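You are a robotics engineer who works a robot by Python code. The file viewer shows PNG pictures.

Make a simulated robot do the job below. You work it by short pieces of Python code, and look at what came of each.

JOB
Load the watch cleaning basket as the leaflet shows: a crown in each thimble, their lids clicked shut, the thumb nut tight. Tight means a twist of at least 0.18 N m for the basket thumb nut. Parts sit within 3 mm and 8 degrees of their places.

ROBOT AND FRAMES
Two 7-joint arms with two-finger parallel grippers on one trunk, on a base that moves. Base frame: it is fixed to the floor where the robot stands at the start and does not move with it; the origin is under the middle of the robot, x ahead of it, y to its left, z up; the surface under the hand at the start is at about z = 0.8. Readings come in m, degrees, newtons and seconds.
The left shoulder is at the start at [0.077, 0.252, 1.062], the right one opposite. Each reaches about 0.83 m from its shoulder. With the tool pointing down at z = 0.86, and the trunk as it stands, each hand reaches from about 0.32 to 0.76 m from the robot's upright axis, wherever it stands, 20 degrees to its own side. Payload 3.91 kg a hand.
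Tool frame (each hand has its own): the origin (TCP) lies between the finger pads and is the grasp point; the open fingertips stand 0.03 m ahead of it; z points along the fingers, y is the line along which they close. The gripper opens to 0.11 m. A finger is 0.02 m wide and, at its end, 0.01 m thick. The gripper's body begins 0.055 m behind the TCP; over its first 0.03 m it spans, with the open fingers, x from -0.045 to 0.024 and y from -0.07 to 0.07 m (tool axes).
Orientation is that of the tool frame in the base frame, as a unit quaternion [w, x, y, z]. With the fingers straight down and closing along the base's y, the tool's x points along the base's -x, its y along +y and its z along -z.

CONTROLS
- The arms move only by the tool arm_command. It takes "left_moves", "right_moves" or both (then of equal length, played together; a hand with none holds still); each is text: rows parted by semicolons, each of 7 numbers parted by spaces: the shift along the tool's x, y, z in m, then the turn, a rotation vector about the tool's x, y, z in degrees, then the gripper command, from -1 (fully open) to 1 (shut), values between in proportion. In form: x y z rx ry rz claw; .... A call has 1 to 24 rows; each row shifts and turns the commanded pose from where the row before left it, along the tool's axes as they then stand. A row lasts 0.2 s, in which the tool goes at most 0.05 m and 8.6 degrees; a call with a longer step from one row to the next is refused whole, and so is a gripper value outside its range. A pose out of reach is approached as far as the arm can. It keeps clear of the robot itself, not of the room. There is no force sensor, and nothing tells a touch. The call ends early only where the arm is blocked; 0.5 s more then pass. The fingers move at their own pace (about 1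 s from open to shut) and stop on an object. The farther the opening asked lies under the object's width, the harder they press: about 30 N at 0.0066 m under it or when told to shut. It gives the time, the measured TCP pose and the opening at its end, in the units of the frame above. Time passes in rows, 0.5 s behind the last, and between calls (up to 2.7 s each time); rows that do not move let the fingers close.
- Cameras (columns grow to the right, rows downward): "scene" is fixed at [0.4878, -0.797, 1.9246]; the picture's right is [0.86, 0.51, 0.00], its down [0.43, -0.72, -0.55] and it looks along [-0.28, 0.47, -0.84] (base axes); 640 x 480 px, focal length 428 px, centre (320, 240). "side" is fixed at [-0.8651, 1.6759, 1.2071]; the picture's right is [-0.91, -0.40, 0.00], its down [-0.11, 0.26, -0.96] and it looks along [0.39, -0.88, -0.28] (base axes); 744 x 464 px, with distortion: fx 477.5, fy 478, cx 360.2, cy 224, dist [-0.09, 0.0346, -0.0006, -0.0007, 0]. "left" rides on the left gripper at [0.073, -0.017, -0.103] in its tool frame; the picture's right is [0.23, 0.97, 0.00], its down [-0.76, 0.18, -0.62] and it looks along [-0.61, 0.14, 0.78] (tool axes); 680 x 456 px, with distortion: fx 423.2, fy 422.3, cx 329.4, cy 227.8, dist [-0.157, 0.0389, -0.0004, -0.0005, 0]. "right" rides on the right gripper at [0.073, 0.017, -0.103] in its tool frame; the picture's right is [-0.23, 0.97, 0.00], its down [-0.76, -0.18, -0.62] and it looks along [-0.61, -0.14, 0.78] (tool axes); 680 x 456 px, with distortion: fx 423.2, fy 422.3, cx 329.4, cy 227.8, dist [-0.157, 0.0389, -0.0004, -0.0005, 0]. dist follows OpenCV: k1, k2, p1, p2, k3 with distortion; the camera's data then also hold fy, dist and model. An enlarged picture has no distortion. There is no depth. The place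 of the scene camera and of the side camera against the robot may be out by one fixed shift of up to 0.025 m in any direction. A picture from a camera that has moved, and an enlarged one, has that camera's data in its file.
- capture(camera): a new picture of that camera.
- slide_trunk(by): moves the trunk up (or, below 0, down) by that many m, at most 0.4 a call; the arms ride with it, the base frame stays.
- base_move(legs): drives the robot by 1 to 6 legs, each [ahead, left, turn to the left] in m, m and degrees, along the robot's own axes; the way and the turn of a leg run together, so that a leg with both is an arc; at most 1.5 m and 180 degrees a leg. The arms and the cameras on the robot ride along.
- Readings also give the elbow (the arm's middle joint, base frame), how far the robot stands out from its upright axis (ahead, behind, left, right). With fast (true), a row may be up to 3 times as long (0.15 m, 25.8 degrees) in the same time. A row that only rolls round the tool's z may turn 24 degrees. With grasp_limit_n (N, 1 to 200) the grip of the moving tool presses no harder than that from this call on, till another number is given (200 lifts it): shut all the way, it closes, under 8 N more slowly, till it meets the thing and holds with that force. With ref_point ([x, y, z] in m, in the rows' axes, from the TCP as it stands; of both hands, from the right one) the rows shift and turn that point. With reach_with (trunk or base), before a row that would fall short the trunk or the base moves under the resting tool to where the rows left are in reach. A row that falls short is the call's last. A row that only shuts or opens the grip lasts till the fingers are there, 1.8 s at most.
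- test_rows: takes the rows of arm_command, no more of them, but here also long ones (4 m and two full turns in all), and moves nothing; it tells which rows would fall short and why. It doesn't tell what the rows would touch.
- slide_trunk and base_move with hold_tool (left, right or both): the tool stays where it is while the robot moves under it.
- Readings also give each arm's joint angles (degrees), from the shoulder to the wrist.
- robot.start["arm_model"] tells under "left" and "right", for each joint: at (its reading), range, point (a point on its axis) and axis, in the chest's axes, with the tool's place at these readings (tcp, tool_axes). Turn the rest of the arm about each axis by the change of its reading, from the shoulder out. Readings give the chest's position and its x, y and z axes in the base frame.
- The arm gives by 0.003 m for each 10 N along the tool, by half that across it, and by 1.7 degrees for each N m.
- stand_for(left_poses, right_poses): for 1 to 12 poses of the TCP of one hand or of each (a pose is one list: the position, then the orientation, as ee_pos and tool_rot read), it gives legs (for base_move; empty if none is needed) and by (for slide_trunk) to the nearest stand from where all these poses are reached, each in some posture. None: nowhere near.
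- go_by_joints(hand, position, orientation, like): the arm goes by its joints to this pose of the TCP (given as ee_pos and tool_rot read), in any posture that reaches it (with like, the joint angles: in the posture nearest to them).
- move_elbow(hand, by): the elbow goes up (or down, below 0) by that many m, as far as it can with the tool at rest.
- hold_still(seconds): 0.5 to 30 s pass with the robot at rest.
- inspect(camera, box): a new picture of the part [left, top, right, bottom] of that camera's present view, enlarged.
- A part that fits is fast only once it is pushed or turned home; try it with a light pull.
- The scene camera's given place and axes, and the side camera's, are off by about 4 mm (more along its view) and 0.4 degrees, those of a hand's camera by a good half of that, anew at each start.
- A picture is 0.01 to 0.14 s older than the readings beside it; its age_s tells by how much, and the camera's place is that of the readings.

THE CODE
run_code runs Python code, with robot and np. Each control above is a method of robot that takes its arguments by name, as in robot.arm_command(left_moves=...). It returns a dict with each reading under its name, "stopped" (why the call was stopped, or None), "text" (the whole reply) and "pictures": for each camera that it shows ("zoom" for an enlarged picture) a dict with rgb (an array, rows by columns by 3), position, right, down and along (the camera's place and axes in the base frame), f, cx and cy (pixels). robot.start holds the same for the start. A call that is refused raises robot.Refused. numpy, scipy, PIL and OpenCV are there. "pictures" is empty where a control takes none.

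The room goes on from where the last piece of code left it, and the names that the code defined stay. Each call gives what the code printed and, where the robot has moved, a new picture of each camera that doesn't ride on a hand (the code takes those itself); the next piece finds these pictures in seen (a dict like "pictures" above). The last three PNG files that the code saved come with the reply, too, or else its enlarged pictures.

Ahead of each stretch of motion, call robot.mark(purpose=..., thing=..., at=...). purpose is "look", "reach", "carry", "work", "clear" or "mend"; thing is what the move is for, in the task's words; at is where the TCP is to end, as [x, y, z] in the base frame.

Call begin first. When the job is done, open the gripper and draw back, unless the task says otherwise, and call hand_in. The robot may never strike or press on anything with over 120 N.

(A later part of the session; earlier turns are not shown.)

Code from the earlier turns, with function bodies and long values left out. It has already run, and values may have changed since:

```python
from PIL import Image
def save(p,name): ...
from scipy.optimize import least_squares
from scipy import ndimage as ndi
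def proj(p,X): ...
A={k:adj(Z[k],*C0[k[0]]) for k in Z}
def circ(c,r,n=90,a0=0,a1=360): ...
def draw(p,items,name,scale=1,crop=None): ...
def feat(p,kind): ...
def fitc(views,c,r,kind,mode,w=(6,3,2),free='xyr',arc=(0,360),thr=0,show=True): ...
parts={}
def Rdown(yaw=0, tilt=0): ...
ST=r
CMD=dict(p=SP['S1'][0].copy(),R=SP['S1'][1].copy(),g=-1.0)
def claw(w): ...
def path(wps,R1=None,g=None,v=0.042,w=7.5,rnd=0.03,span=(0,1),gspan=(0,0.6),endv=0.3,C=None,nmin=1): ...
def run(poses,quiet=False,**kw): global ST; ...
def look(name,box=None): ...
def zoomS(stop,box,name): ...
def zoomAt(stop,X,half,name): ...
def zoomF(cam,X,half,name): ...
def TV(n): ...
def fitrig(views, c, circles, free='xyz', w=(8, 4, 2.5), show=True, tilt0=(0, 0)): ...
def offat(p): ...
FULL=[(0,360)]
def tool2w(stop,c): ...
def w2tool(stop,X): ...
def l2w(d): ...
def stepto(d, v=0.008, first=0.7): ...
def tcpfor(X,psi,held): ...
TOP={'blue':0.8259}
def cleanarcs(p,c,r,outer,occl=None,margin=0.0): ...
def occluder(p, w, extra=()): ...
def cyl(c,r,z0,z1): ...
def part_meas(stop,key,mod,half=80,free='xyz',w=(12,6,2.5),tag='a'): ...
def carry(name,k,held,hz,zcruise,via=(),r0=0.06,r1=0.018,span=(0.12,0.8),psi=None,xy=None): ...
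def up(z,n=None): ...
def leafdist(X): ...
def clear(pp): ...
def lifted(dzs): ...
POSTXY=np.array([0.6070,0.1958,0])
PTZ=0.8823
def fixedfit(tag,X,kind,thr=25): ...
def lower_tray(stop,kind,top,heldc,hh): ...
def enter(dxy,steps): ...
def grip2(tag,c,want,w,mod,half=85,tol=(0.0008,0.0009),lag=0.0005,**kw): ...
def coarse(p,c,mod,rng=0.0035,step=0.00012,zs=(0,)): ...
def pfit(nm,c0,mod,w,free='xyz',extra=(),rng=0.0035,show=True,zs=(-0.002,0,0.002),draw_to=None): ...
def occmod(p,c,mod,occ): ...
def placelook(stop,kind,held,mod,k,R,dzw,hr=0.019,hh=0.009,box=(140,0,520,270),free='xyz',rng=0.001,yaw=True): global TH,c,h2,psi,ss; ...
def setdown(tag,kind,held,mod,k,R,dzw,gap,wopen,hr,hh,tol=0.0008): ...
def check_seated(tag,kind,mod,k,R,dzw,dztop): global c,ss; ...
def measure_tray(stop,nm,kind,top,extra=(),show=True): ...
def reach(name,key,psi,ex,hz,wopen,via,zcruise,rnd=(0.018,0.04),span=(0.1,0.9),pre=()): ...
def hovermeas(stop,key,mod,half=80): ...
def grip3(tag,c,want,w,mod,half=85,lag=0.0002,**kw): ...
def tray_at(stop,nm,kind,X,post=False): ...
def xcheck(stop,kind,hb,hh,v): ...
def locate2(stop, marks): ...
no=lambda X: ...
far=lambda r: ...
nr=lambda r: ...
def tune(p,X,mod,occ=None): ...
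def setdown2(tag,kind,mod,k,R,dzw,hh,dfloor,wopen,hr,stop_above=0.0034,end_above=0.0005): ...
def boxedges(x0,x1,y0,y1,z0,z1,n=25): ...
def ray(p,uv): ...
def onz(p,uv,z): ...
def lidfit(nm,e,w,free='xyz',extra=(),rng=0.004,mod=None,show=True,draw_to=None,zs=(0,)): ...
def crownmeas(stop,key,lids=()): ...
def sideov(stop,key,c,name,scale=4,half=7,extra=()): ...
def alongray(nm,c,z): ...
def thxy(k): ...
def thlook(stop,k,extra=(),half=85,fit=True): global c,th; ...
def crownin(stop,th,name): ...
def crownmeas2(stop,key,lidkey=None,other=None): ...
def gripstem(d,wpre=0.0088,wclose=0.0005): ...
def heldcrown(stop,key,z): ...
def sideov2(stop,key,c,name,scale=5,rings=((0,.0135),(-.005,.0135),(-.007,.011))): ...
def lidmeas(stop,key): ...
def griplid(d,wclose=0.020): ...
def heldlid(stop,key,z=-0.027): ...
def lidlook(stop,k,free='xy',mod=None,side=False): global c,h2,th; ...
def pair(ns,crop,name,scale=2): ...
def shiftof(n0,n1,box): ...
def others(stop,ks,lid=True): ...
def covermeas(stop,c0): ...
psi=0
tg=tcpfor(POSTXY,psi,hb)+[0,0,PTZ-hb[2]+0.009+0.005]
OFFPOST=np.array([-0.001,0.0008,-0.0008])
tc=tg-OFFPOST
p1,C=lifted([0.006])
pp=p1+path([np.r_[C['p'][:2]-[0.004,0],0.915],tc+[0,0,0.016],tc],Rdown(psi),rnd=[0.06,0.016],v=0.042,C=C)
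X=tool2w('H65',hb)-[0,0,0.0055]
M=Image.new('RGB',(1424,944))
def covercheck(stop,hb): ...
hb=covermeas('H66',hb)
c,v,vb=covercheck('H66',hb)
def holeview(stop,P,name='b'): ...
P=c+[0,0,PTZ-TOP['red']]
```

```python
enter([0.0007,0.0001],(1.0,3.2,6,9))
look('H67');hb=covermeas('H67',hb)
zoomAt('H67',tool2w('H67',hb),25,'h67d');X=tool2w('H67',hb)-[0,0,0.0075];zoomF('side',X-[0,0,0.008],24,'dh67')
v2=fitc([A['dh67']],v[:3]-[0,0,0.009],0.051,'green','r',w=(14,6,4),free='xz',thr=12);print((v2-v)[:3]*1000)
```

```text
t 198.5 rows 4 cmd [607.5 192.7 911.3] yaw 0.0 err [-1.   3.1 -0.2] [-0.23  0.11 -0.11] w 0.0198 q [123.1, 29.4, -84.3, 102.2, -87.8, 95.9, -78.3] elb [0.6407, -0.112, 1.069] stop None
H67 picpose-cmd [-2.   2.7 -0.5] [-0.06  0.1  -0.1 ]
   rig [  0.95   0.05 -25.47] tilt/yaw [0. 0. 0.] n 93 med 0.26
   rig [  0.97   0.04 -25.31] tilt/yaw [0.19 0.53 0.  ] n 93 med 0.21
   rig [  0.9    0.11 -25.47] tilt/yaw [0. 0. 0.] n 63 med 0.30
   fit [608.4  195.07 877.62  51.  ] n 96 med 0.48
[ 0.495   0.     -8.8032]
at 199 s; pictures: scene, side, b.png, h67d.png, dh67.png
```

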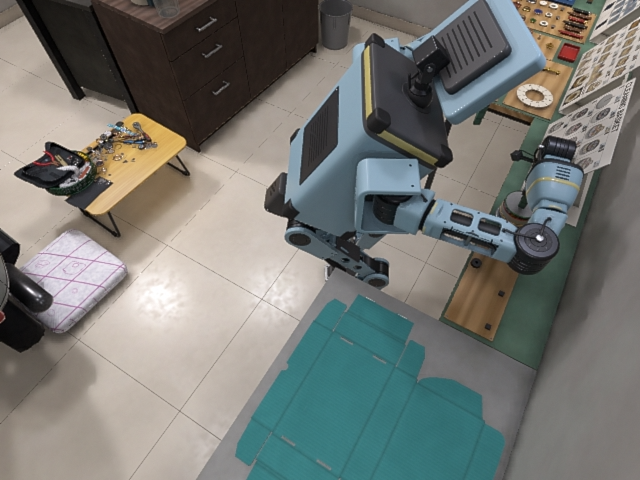

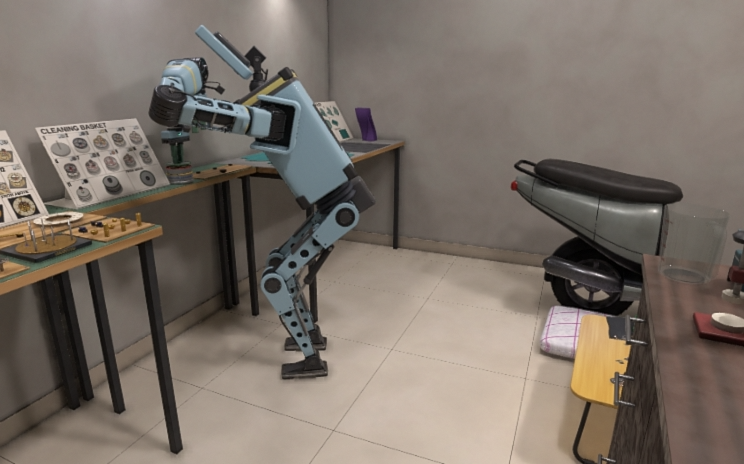

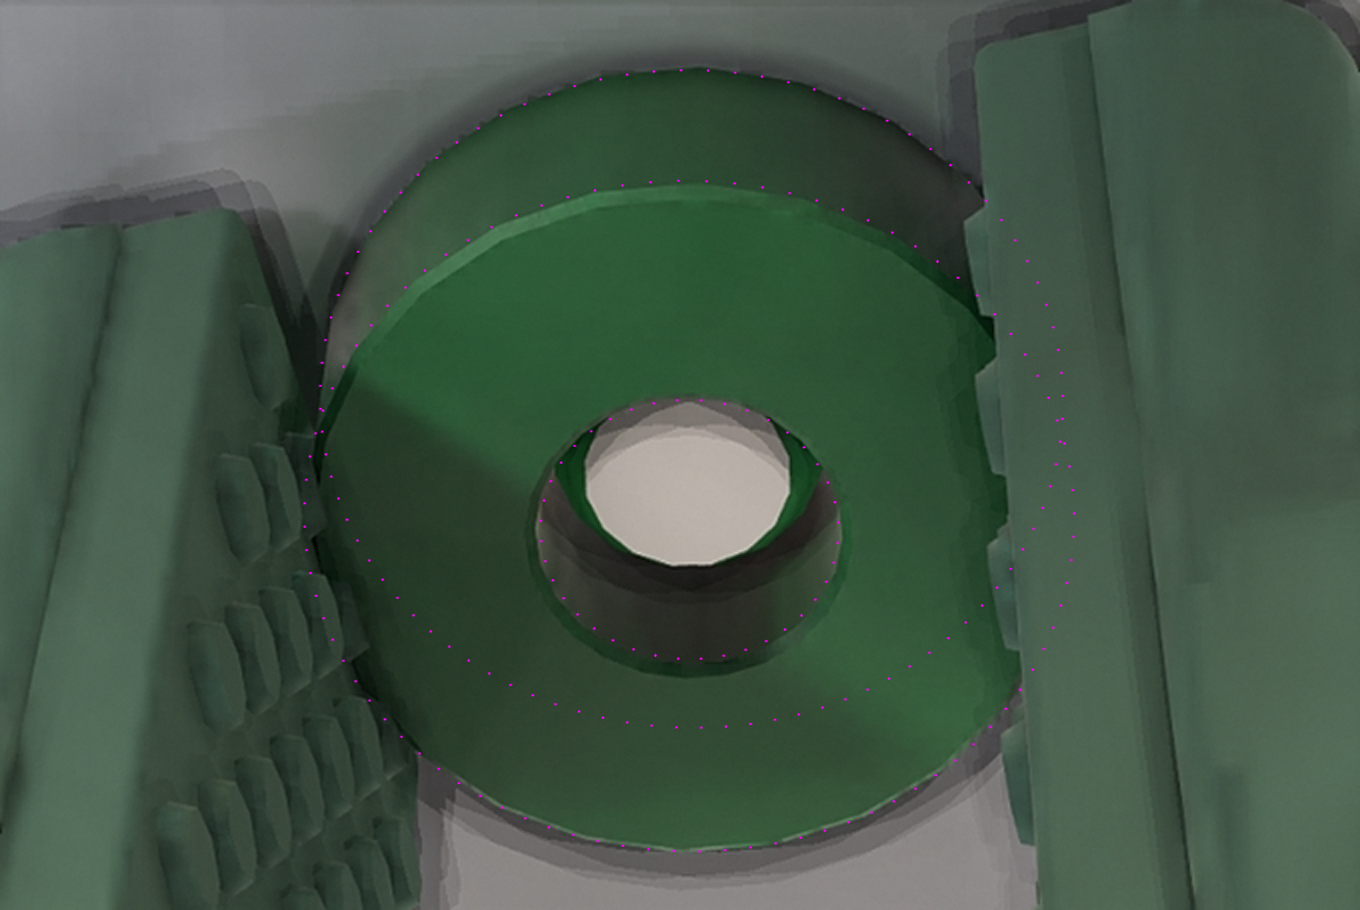

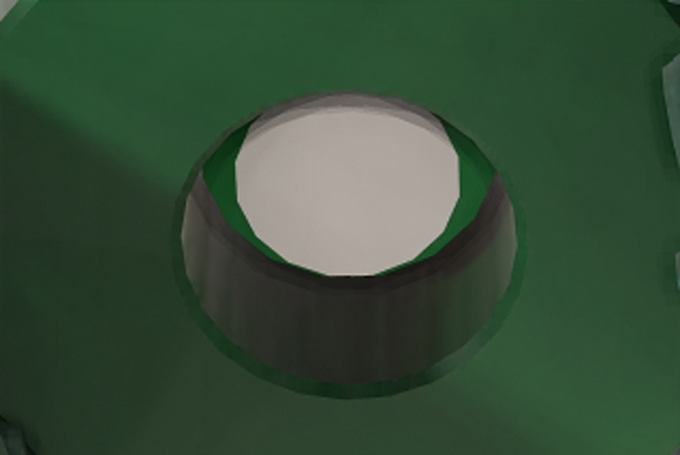

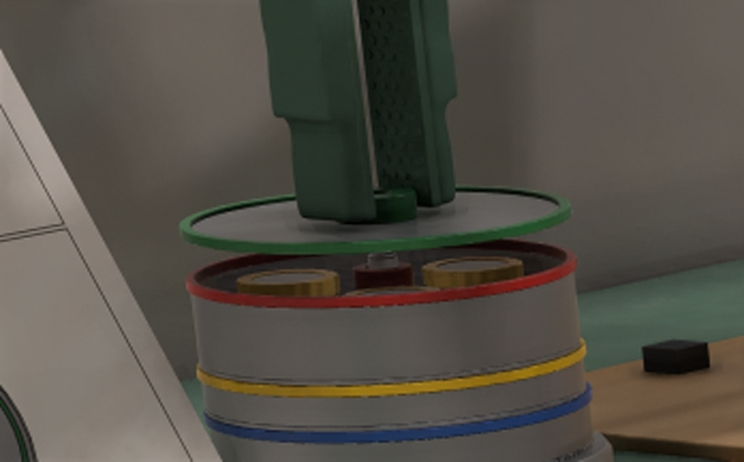

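```python
enter([0,0],(3.5,8,11.3,13.0))
look('H68');hb=covermeas('H68',hb)
X=tool2w('H68',hb)-[0,0,0.0075];zoomF('side',X-[0,0,0.008],24,'dh68')
v3=fitc([A['dh68']],v2[:3]-[0,0,0.0125],0.051,'green','r',w=(10,6,4),free='xz',thr=12);print((v3-v2)[:3]*1000)
```

```text
t 199.6 rows 4 cmd [607.5 192.7 898.3] yaw 0.0 err [-0.8  2.9  1.3] [ 0.23  0.23 -0.23] w 0.0198 q [121.9, 29.8, -84.8, 102.6, -89.0, 94.7, -78.4] elb [0.6397, -0.1125, 1.0623] stop None
H68 picpose-cmd [-2.5  2.7  1.4] [0.2  0.16 0.08]
   rig [  0.94   0.01 -25.43] tilt/yaw [0. 0. 0.] n 93 med 0.24
   rig [  0.95   0.07 -25.27] tilt/yaw [-0.14  0.35  0.  ] n 93 med 0.24
   rig [  0.93   0.12 -25.43] tilt/yaw [0. 0. 0.] n 61 med 0.44
   fit [607.9  195.07 865.77  51.  ] n 95 med 0.50
[ -0.5017   0.     -11.8471]
at 200 s; pictures: scene, side, h68b.png, b.png, dh68.png
```

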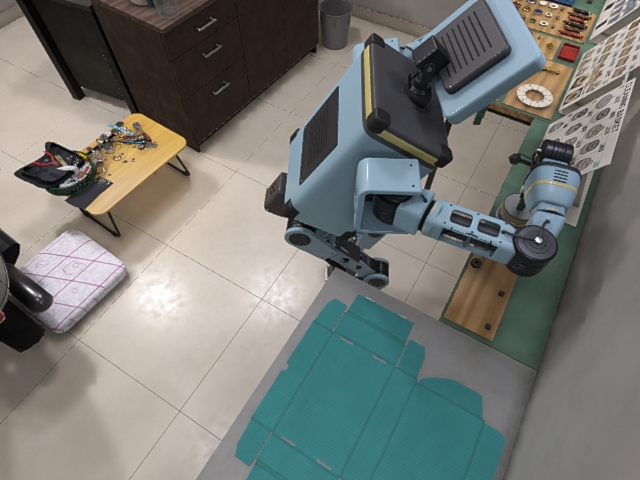

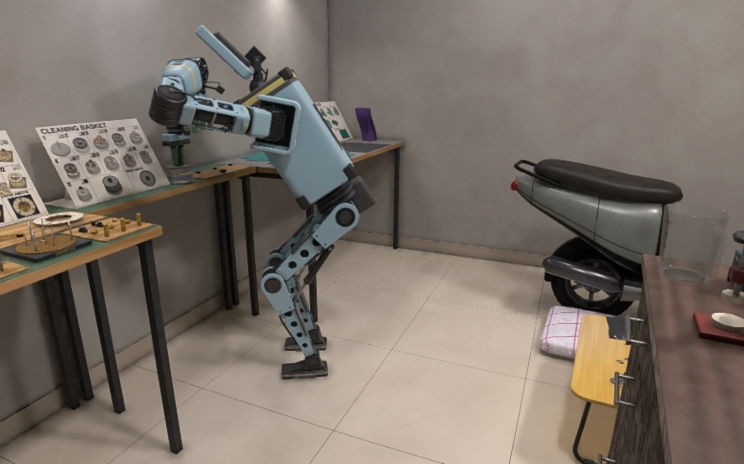

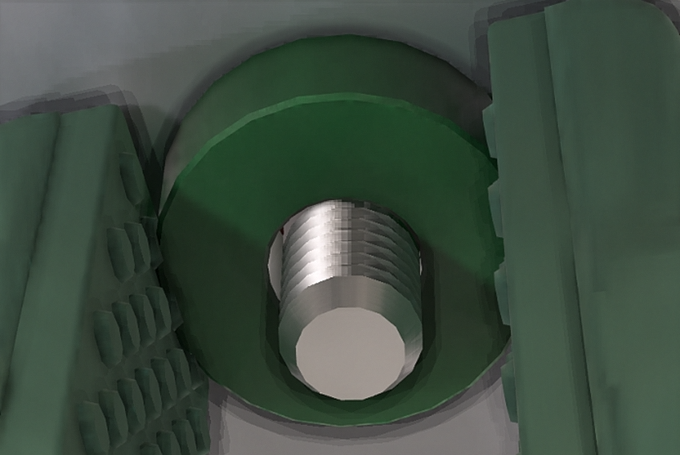

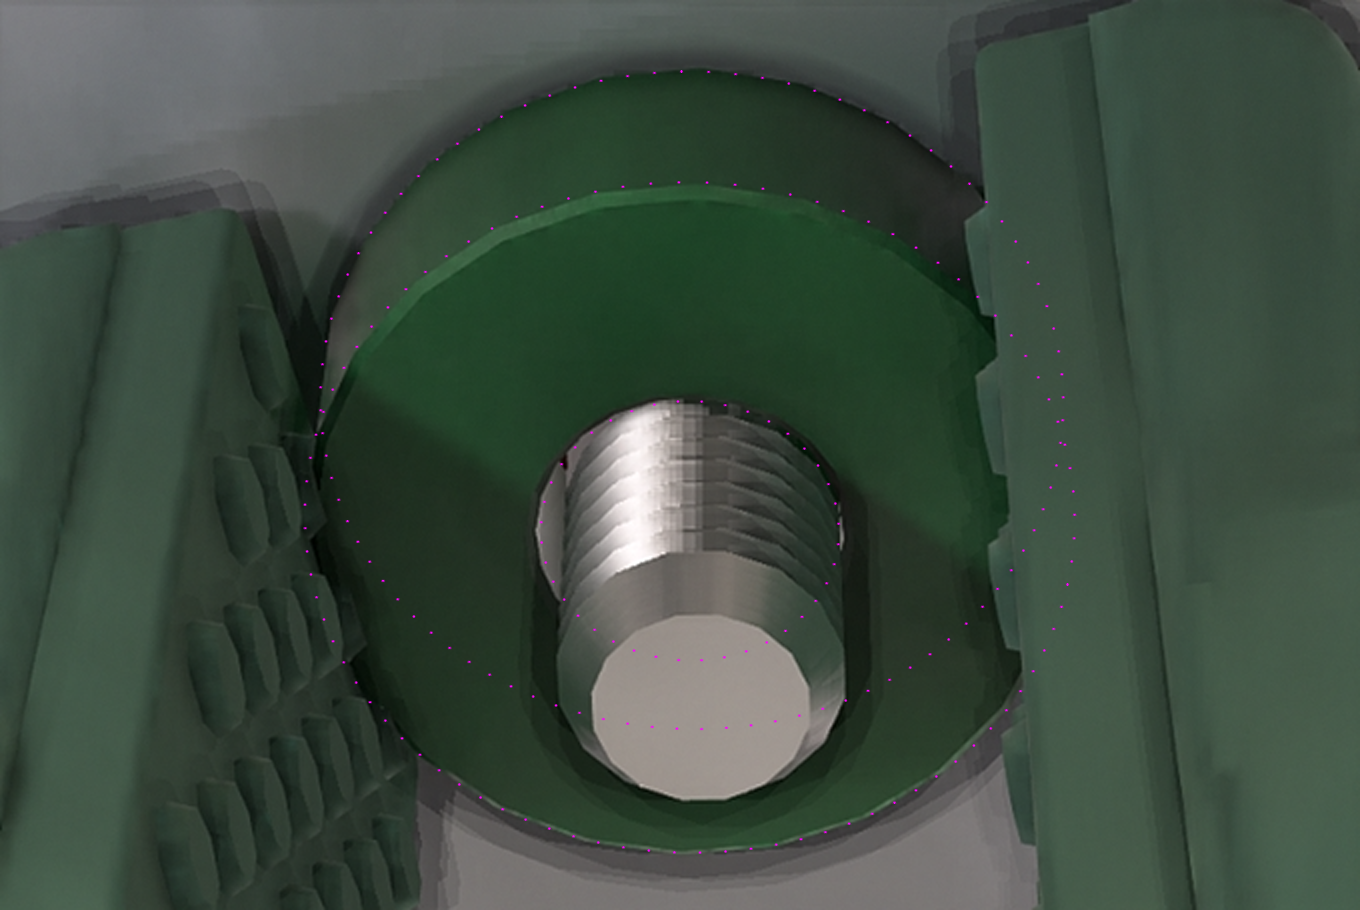

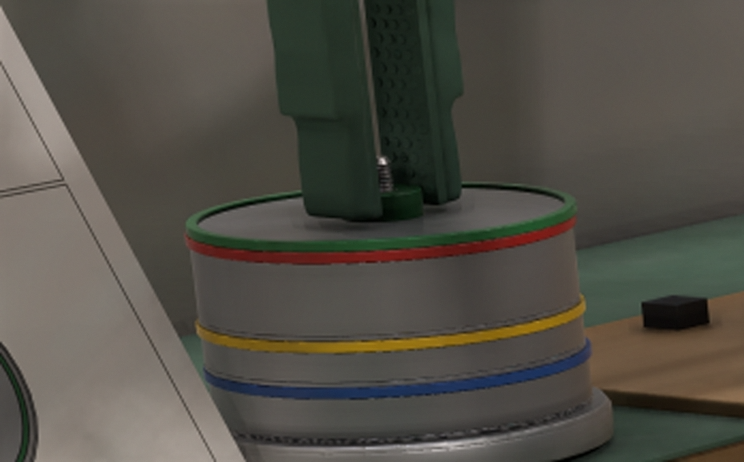

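```python
def lobes(p,cn,R=0.0148,rng=(0.0125,0.0165),kind='blue'):
    F=feat(p,kind);a=np.arange(0,360,1.);rs=np.arange(rng[0],rng[1],0.00003)
    V=np.array([ndi.map_coordinates(F,proj(p,circ(cn,r,360))[:,::-1].T,order=1) for r in rs]);G=-np.gradient(ndi.gaussian_filter1d(V,2,axis=0),axis=0)
    return rs[G.argmax(0)],G.max(0)
p=A['h32n'];cn=parts['nut'].copy()
vn=fitc([p],cn,0.0146,'blue',-1,w=(25,12,10),free='xyr',thr=0.5)
r,g=lobes(p,vn[:3]);f_=np.fft.rfft(np.clip(r-np.median(r),-.0007,.0007));print([(k,round(abs(f_[k])/180*1000,3),round(-np.degrees(np.angle(f_[k]))/k,1)) for k in range(6,17)])
draw(p,[circ(vn,vn[3]),np.c_[vn[0]+r*np.cos(np.radians(np.arange(360))),vn[1]+r*np.sin(np.radians(np.arange(360))),np.full(360,vn[2])]],'a',2)
pz=np.r_[CMD['p'][:2],0.905]
for psi_ in (80,60,30,0,-30,-60,-90,-105,-120,-135,-150,-180,-210,-240): print(psi_,clear([(pz,Rdown(psi_),0)]),end='; ')
print([ (j['range']) for j in (robot.start['arm_model']['right']['joints'] if 'joints' in robot.start['arm_model']['right'] else [])] or robot.start['arm_model']['right'])
```

```text
fit [561.84 -26.94 816.9   14.71] n 119 med 2.22
[(6, np.float64(0.087), np.float64(18.3)), (7, np.float64(0.064), np.float64(-15.6)), (8, np.float64(0.069), np.float64(5.3)), (9, np.float64(0.072), np.float64(16.5)), (10, np.float64(0.294), np.float64(10.8)), (11, np.float64(0.026), np.float64(6.8)), (12, np.float64(0.045), np.float64(-12.2)), (13, np.float64(0.017), np.float64(-0.9)), (14, np.float64(0.029), np.float64(8.8)), (15, np.float64(0.016), np.float64(-8.8)), (16, np.float64(0.012), np.float64(0.3))]
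80 [52]; 60 [53]; 30 [53]; 0 [48]; -30 [38]; -60 [38]; -90 [47]; -105 [26]; -120 [12]; -135 [18]; -150 [21]; -180 [48]; -210 [38]; -240 [38]; {'at': [133.23, 46.94, -62.29, 121.62, -62.76, 115.16, -97.24], 'range': [[-66.0, 170.0], [-23.0, 147.0], [-147.0, 147.0], [2.0, 144.0], [-164.0, 164.0], [-115.0, 115.0], [-172.0, 172.0]], 'point': [[0.02, -0.182, 0.0], [0.02, -0.252, 0.0], [0.0697, -0.325, 0.0467], [0.1901, -0.477, 0.1791], [0.1924, -0.3979, 0.2447], [0.1651, -0.2104, 0.3325], [0.1945, -0.2104, 0.286]], 'axis': [[0.0, -1.0, 0.0], [0.685, 0.0, -0.7286], [0.4974, -0.7307, 0.4676], [-0.8539, -0.3174, 0.4123], [-0.1306, 0.8978, 0.4206], [-0.8387, 0.1262, -0.5298], [0.5341, 0.0002, -0.8454]], 'slides': [False, False, False, False, False, False, False], 'tcp': [0.2666, -0.2104, 0.1719], 'tool_axes': [[-0.8454, 0.0001, -0.5341], [0.0, 1.0, 0.0002], [0.5341, 0.0002, -0.8454]]}
at 200 s; pictures: a.png
```

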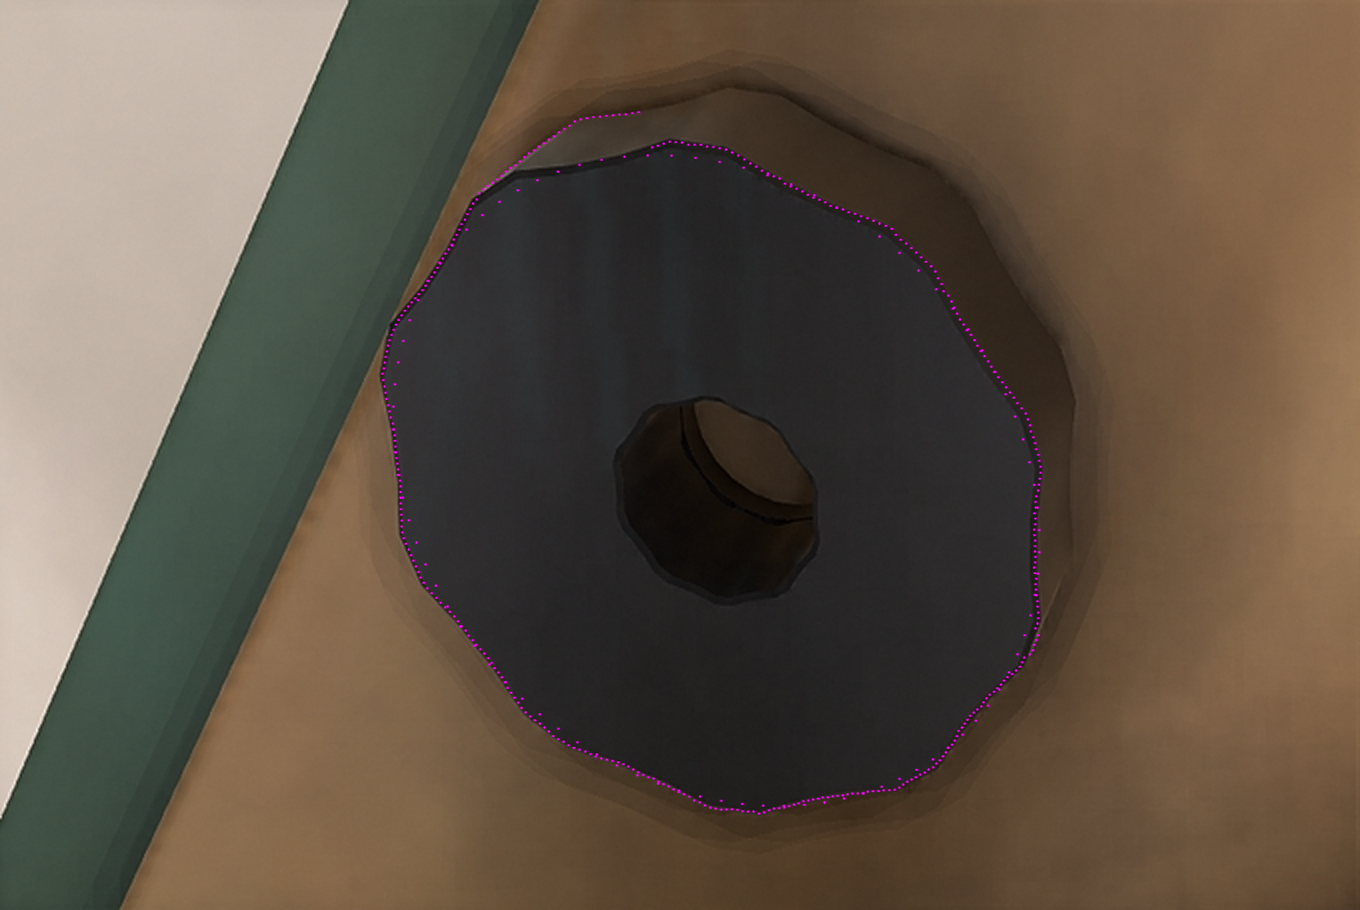

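```python
robot.mark(purpose='clear',thing='green cover',at=[float(x) for x in CMD['p']+[0,0,0.02]])
parts['nut'][:2]=[0.5617,-0.0267]
tg=parts['nut']*[1,1,0]+[0,0,0.8535];tc=tg-offat(tg)
run([(CMD['p']+[0,0,0.0008],CMD['R'],claw(0.03)),(CMD['p']+[0,0,0.003],CMD['R'],claw(0.041))])
look('R17');zoomS('R17',[140,0,520,290],'r17a');zoomF('side',POSTXY+[0,0,0.85],24,'dr17')
robot.mark(purpose='reach',thing='thumb nut',at=[float(tg[0]),float(tg[1]),0.839])
pp=path([up(0.930),np.r_[tc[:2],0.897],tc],Rdown(46.8),None,rnd=[0.014,0.05],span=(0.15,0.9))
run(pp)
look('H69');zoomAt('H69',parts['nut'],75,'h69a');e=w2tool('H69',parts['nut']);print(e*1000)
sideov2('H69','nut',e,'a',rings=((0,.015),(-.0105,.015),(-.0139,.009)));save(A['h69a'],'b.png');save(A['dr17'],'c.png')
```

```text
t 200.8 rows 2 cmd [607.5 192.7 901.3] yaw 0.0 err [-0.4  3.2  0.1] [ 0.    0.11 -0.23] w 0.0408 q [122.1, 29.6, -84.7, 102.6, -88.9, 95.1, -78.2] elb [0.639, -0.1082, 1.0616] stop None
R17 picpose-cmd [-1.6  2.6 -1.7] [ 0.03  0.13 -0.12]
t 203.6 rows 11 cmd [563.4 -27.1 855.1] yaw 46.8 err [-2.7  2.  -0. ] [ 0.01  0.26 -0.13] w 0.0408 q [113.1, 70.2, -84.4, 139.5, -94.0, 90.3, -128.8] elb [0.5733, -0.3345, 1.0441] stop None
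H69 picpose-cmd [-3.6  0.9 -1.7] [ 0.15  0.34 -0.18]
[  0.3211  -1.9752 -37.3565]
at 204 s; pictures: scene, side, a.png, b.png, c.png
```

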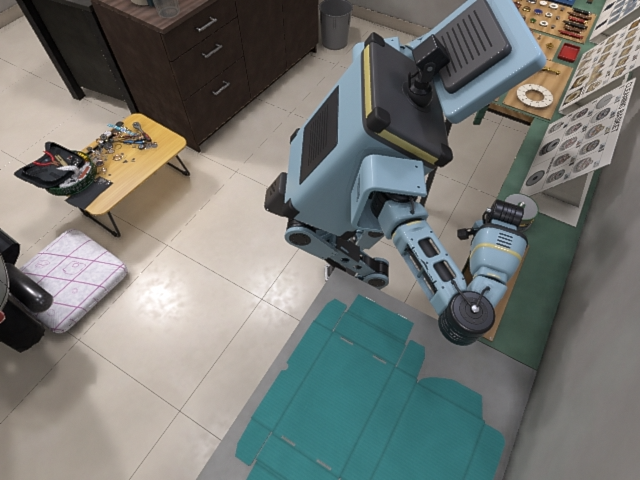

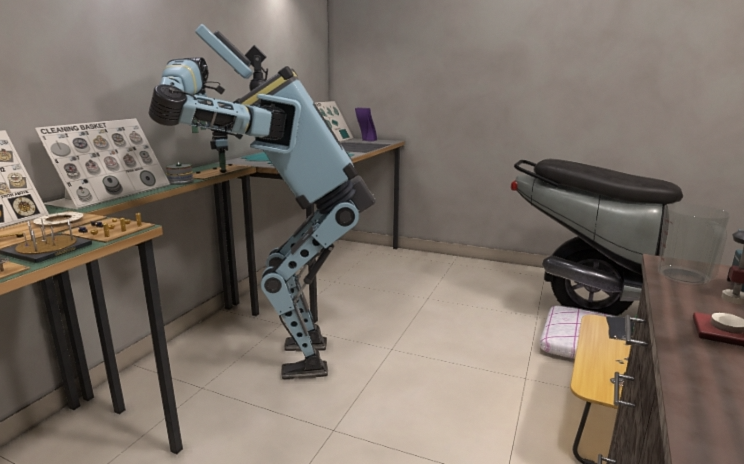

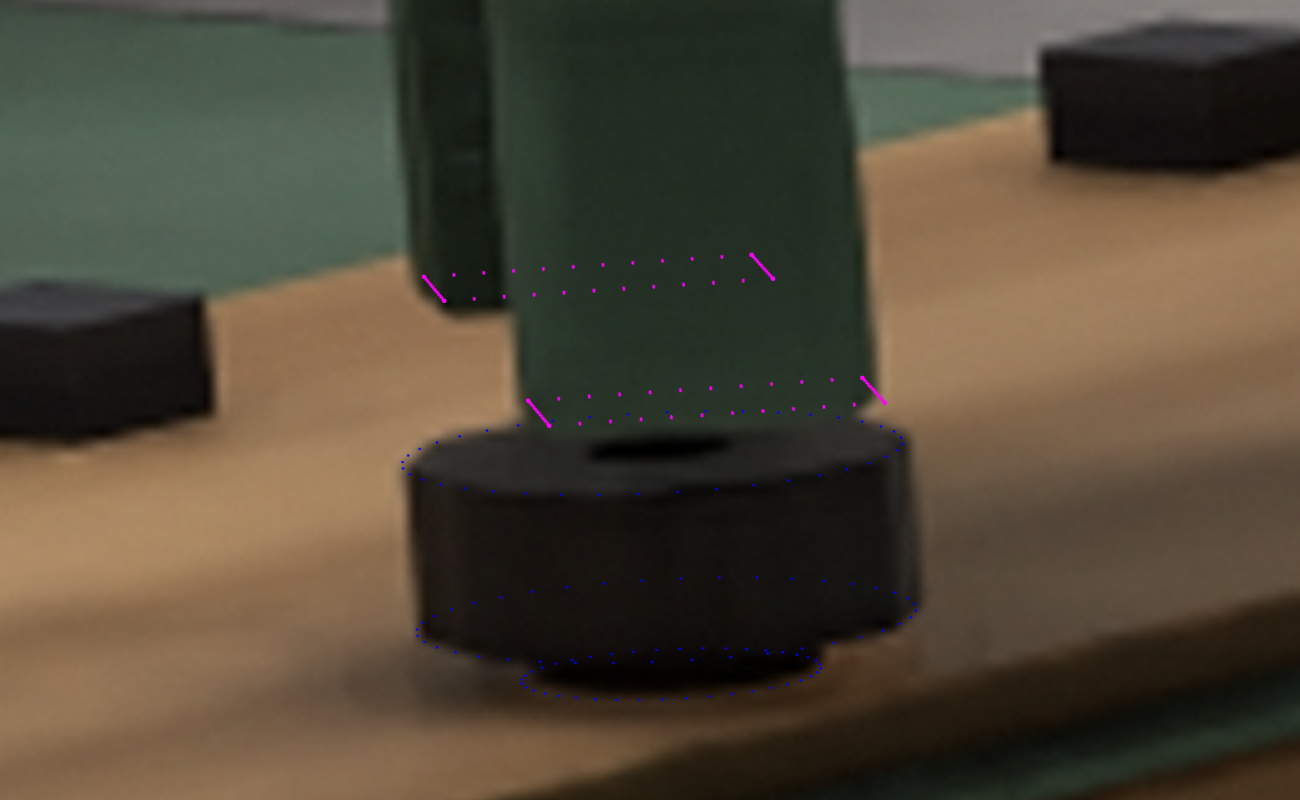

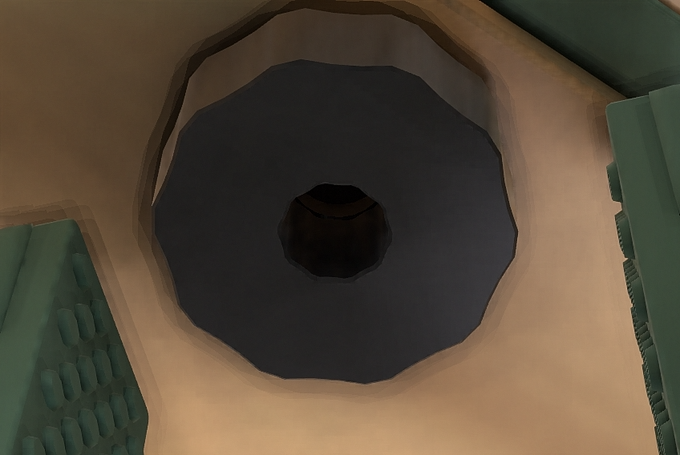

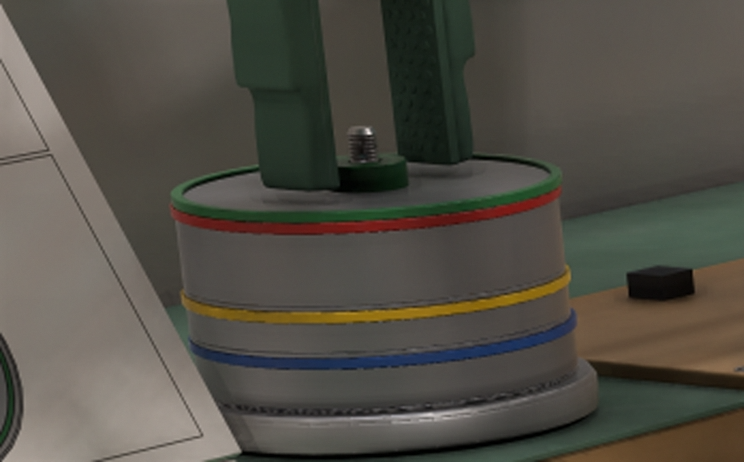

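```python
def nutfit(nm,c0,w,kind='blue',mode=-1,free='xy',R0=0.01471,side=None,extra=(),show=True,ph0=None,rng=0.0016,draw_to=None):
    p=TV(nm);F=feat(p,kind);occ=occluder(p,w+0.002,extra);u=np.r_[c0[:3],R0,0.0]
    for it,rg in enumerate((rng,0.0008,0.0006)):
        a=np.arange(0,360,1.);rs=np.arange(u[3]-rg,u[3]+rg,0.00002);X=circ(u[:3],u[3],360);ok=~occ(X)
        if side=='far':
            d=X-np.array(p['position']);n_=(X-u[:3])[:,:2]/u[3];ok&=np.sum(n_*d[:,:2],1)/np.abs(d[:,2])>-0.02
        V=np.array([ndi.map_coordinates(F,proj(p,circ(u[:3],r,360))[:,::-1].T,order=1) for r in rs]);G=np.gradient(ndi.gaussian_filter1d(V,2,axis=0),axis=0)
        G=np.abs(G) if mode==0 else G*mode
        i=G.argmax(0);ok&=(i>1)&(i<len(rs)-2);r=rs[i];E=proj(p,np.c_[u[0]+r*np.cos(np.radians(a)),u[1]+r*np.sin(np.radians(a)),np.full(360,u[2])])[ok]
        idx=['xyzr'.index(k) for k in free]+[4]
        def f(x):
            v=u.copy();v[idx]=x;Y=onz(p,E,v[2])[:,:2]-v[:2];t=np.arctan2(Y[:,1],Y[:,0])
            return (np.hypot(*Y.T)-v[3]-0.0003*np.cos(10*(t-v[4])))*1e4
        best=None
        for ph in (np.radians([0,9,18,27]) if it==0 else [u[4]]):
            x0=u[idx].copy();x0[-1]=ph;s=least_squares(f,x0,loss='cauchy',f_scale=0.7,x_scale=[1e-4]*(len(idx)-1)+[0.01])
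            if best is None or s.cost<best.cost: best=s
        u[idx]=best.x
    ph=(np.degrees(u[4])+18)%36-18
    if show: print('   nut',np.round(u[:4]*1000,2),'lobe phase %.2f'%ph,'n',len(E),'med %.3f mm'%(np.median(np.abs(best.fun))/10))
    if draw_to:
        t=np.radians(np.arange(0,360,2.));r=u[3]+0.0003*np.cos(10*(t-u[4]));draw(p,[np.c_[u[0]+r*np.cos(t),u[1]+r*np.sin(t),np.full(len(t),u[2])],circ(u,.0043,40)],draw_to,2)
    return u[:3],ph,u[3]
cn,ph,Rn=nutfit('h69a',np.array([0.0003,-0.0015,-0.0370]),0.041,free='xyr',rng=0.0025,draw_to='a')
```

```text
nut [ -0.34  -2.39 -37.    14.8 ] lobe phase 0.45 n 360 med 0.047 mm
at 204 s; pictures: a.png
```

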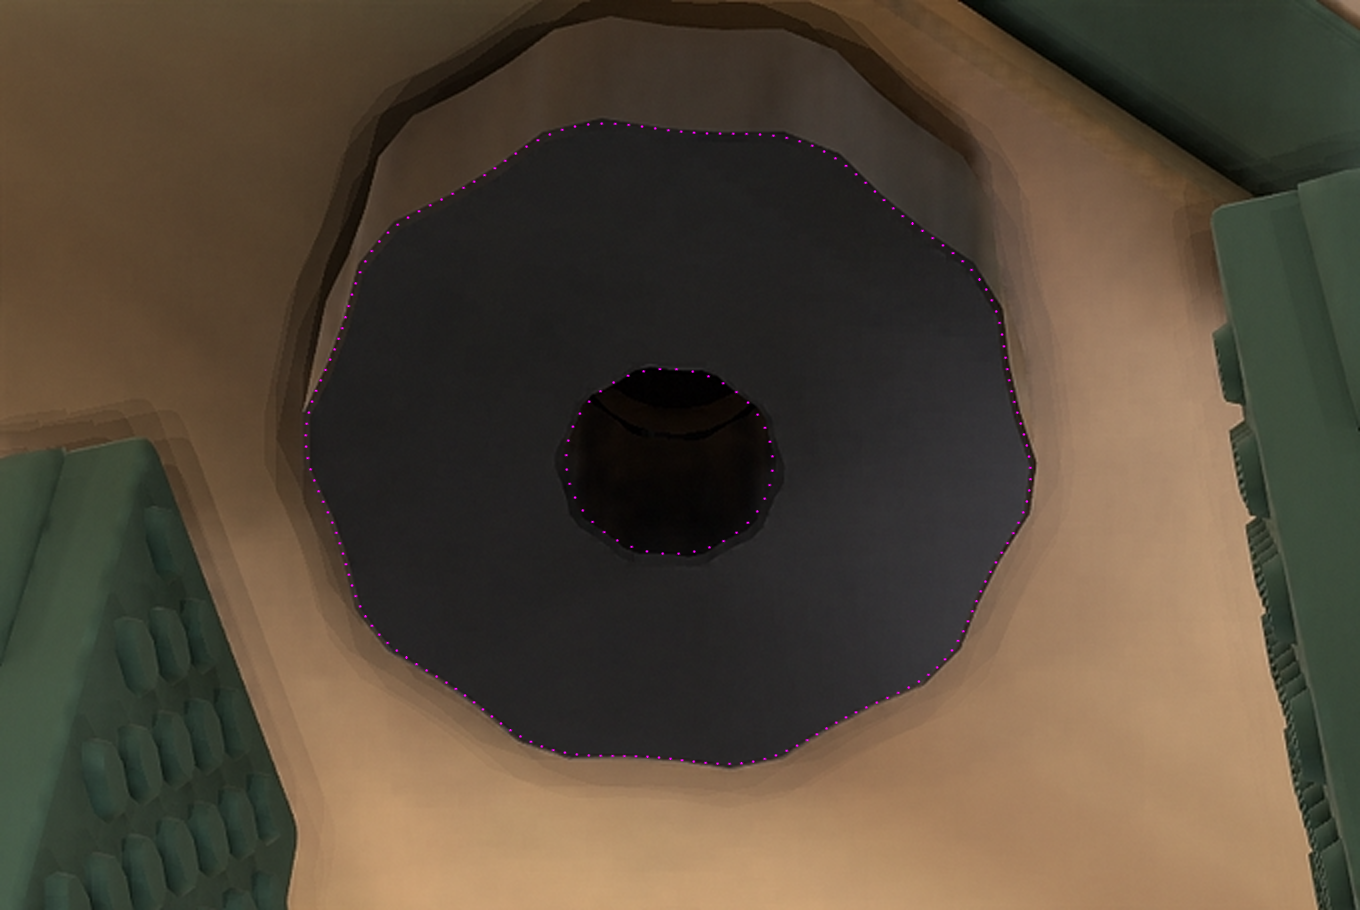

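```python
pp=stepto(np.array([-0.0002,-0.0020,-0.0152]));pp=[(p_,R_,claw(w_)) for (p_,R_,g_),w_ in zip(pp,np.linspace(0.041,0.036,len(pp)))];run(pp)
look('H70');zoomAt('H70',parts['nut'],80,'h70a')
cn,ph,_=nutfit('h70a',np.array([0,0,-0.0218]),ST['right_width'],free='xyz',R0=0.0148,rng=0.0025,draw_to='a')
```

```text
t 204.7 rows 3 cmd [564.7 -28.6 839.9] yaw 46.8 err [-1.1  2.1 -2.5] [ 0.01  0.26 -0.13] w 0.0358 q [110.8, 70.2, -85.6, 138.8, -97.0, 88.6, -129.5] elb [0.5689, -0.3342, 1.0394] stop None
H70 picpose-cmd [-2.7  3.2 -2.5] [ 0.1   0.21 -0.14]
   nut [ -1.6   -0.05 -20.25  14.8 ] lobe phase 0.22 n 360 med 0.049 mm
at 205 s; pictures: scene, side, H70.png, h70a.png, a.png
```

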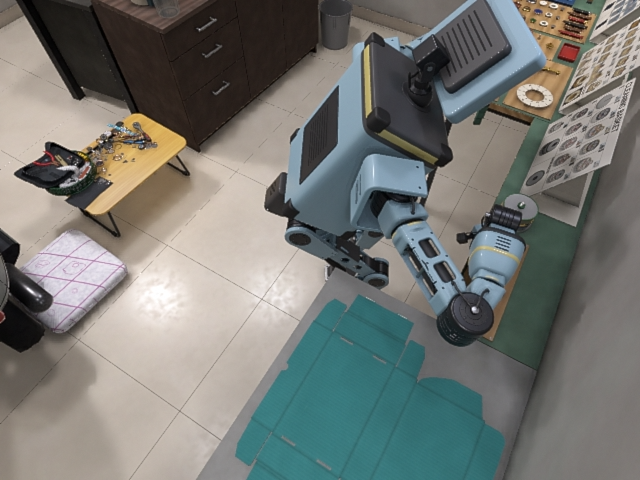

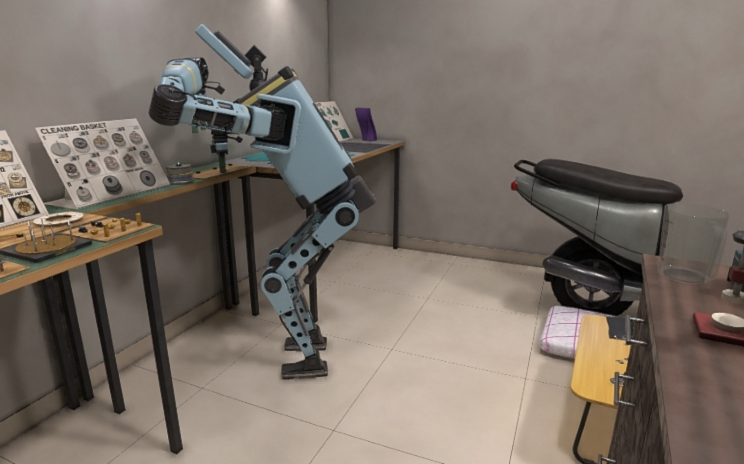

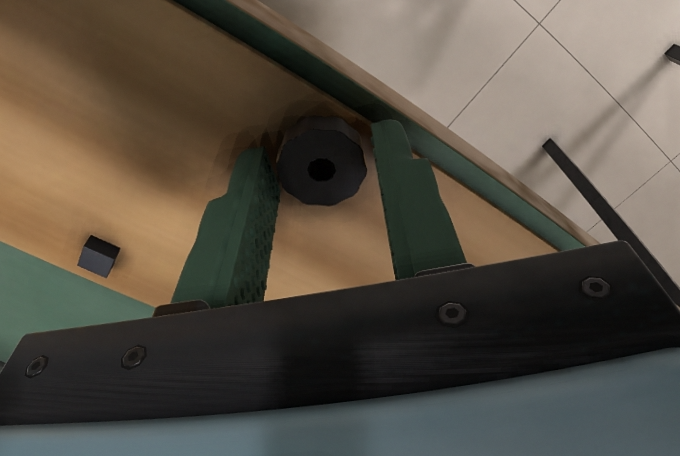

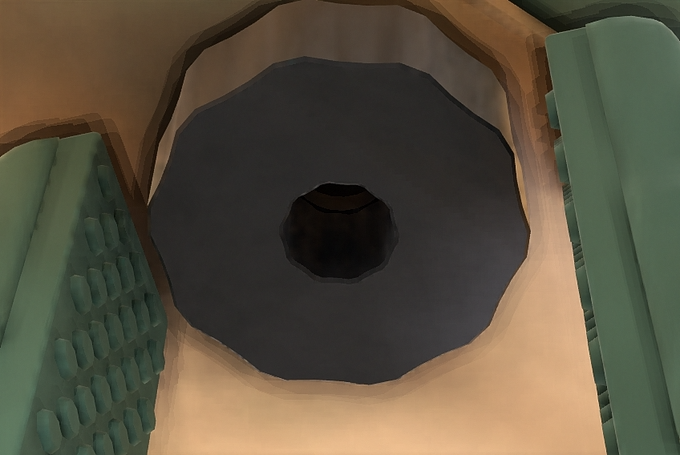

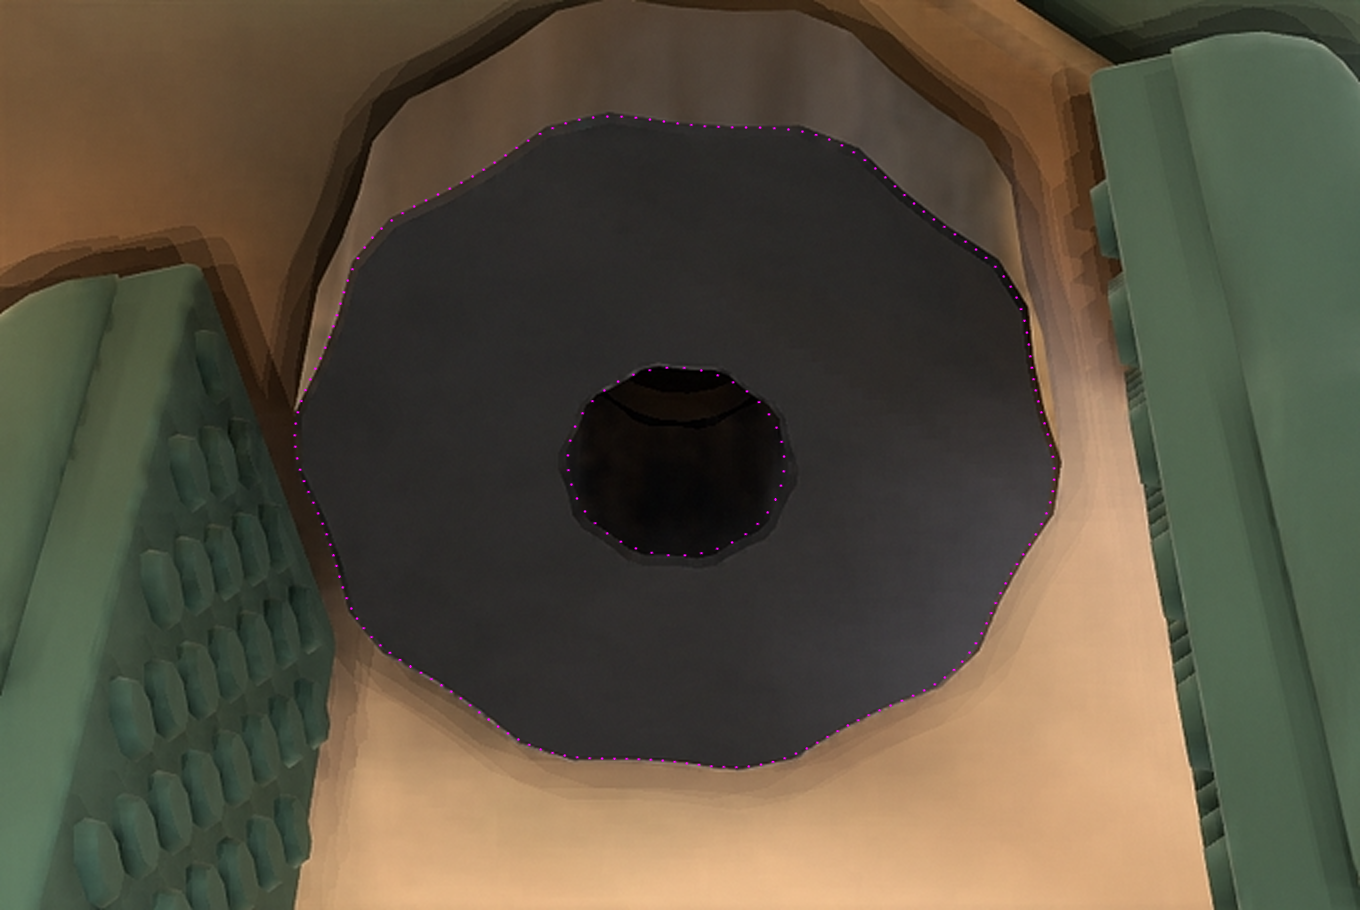

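```python
D=l2w([-0.0015,0,0.0006]);p0=CMD['p']
run([(p0+D,CMD['R'],CMD['g']),(p0+D,CMD['R'],CMD['g']),(p0+D,CMD['R'],claw(0.021))])
look('G20');zoomAt('G20',parts['nut'],80,'g20a')
cn,ph,_=nutfit('g20a',np.array([0,0,-0.021]),ST['right_width'],free='xyz',R0=0.0148,rng=0.002,draw_to='a')
```

```text
t 205.7 rows 3 cmd [563.6 -29.7 840.5] yaw 46.8 err [-1.3  2.7 -0.3] [ 0.12  0.3  -0.13] w 0.0271 q [110.9, 70.6, -85.5, 139.0, -96.8, 88.7, -129.6] elb [0.5721, -0.3352, 1.04] stop None
G20 picpose-cmd [-2.5  1.8 -2. ] [ 0.1   0.33 -0.21]
   nut [ -0.15   0.05 -21.58  14.8 ] lobe phase -6.08 n 226 med 0.040 mm
at 206 s; pictures: scene, side, G20.png, g20a.png, a.png
```

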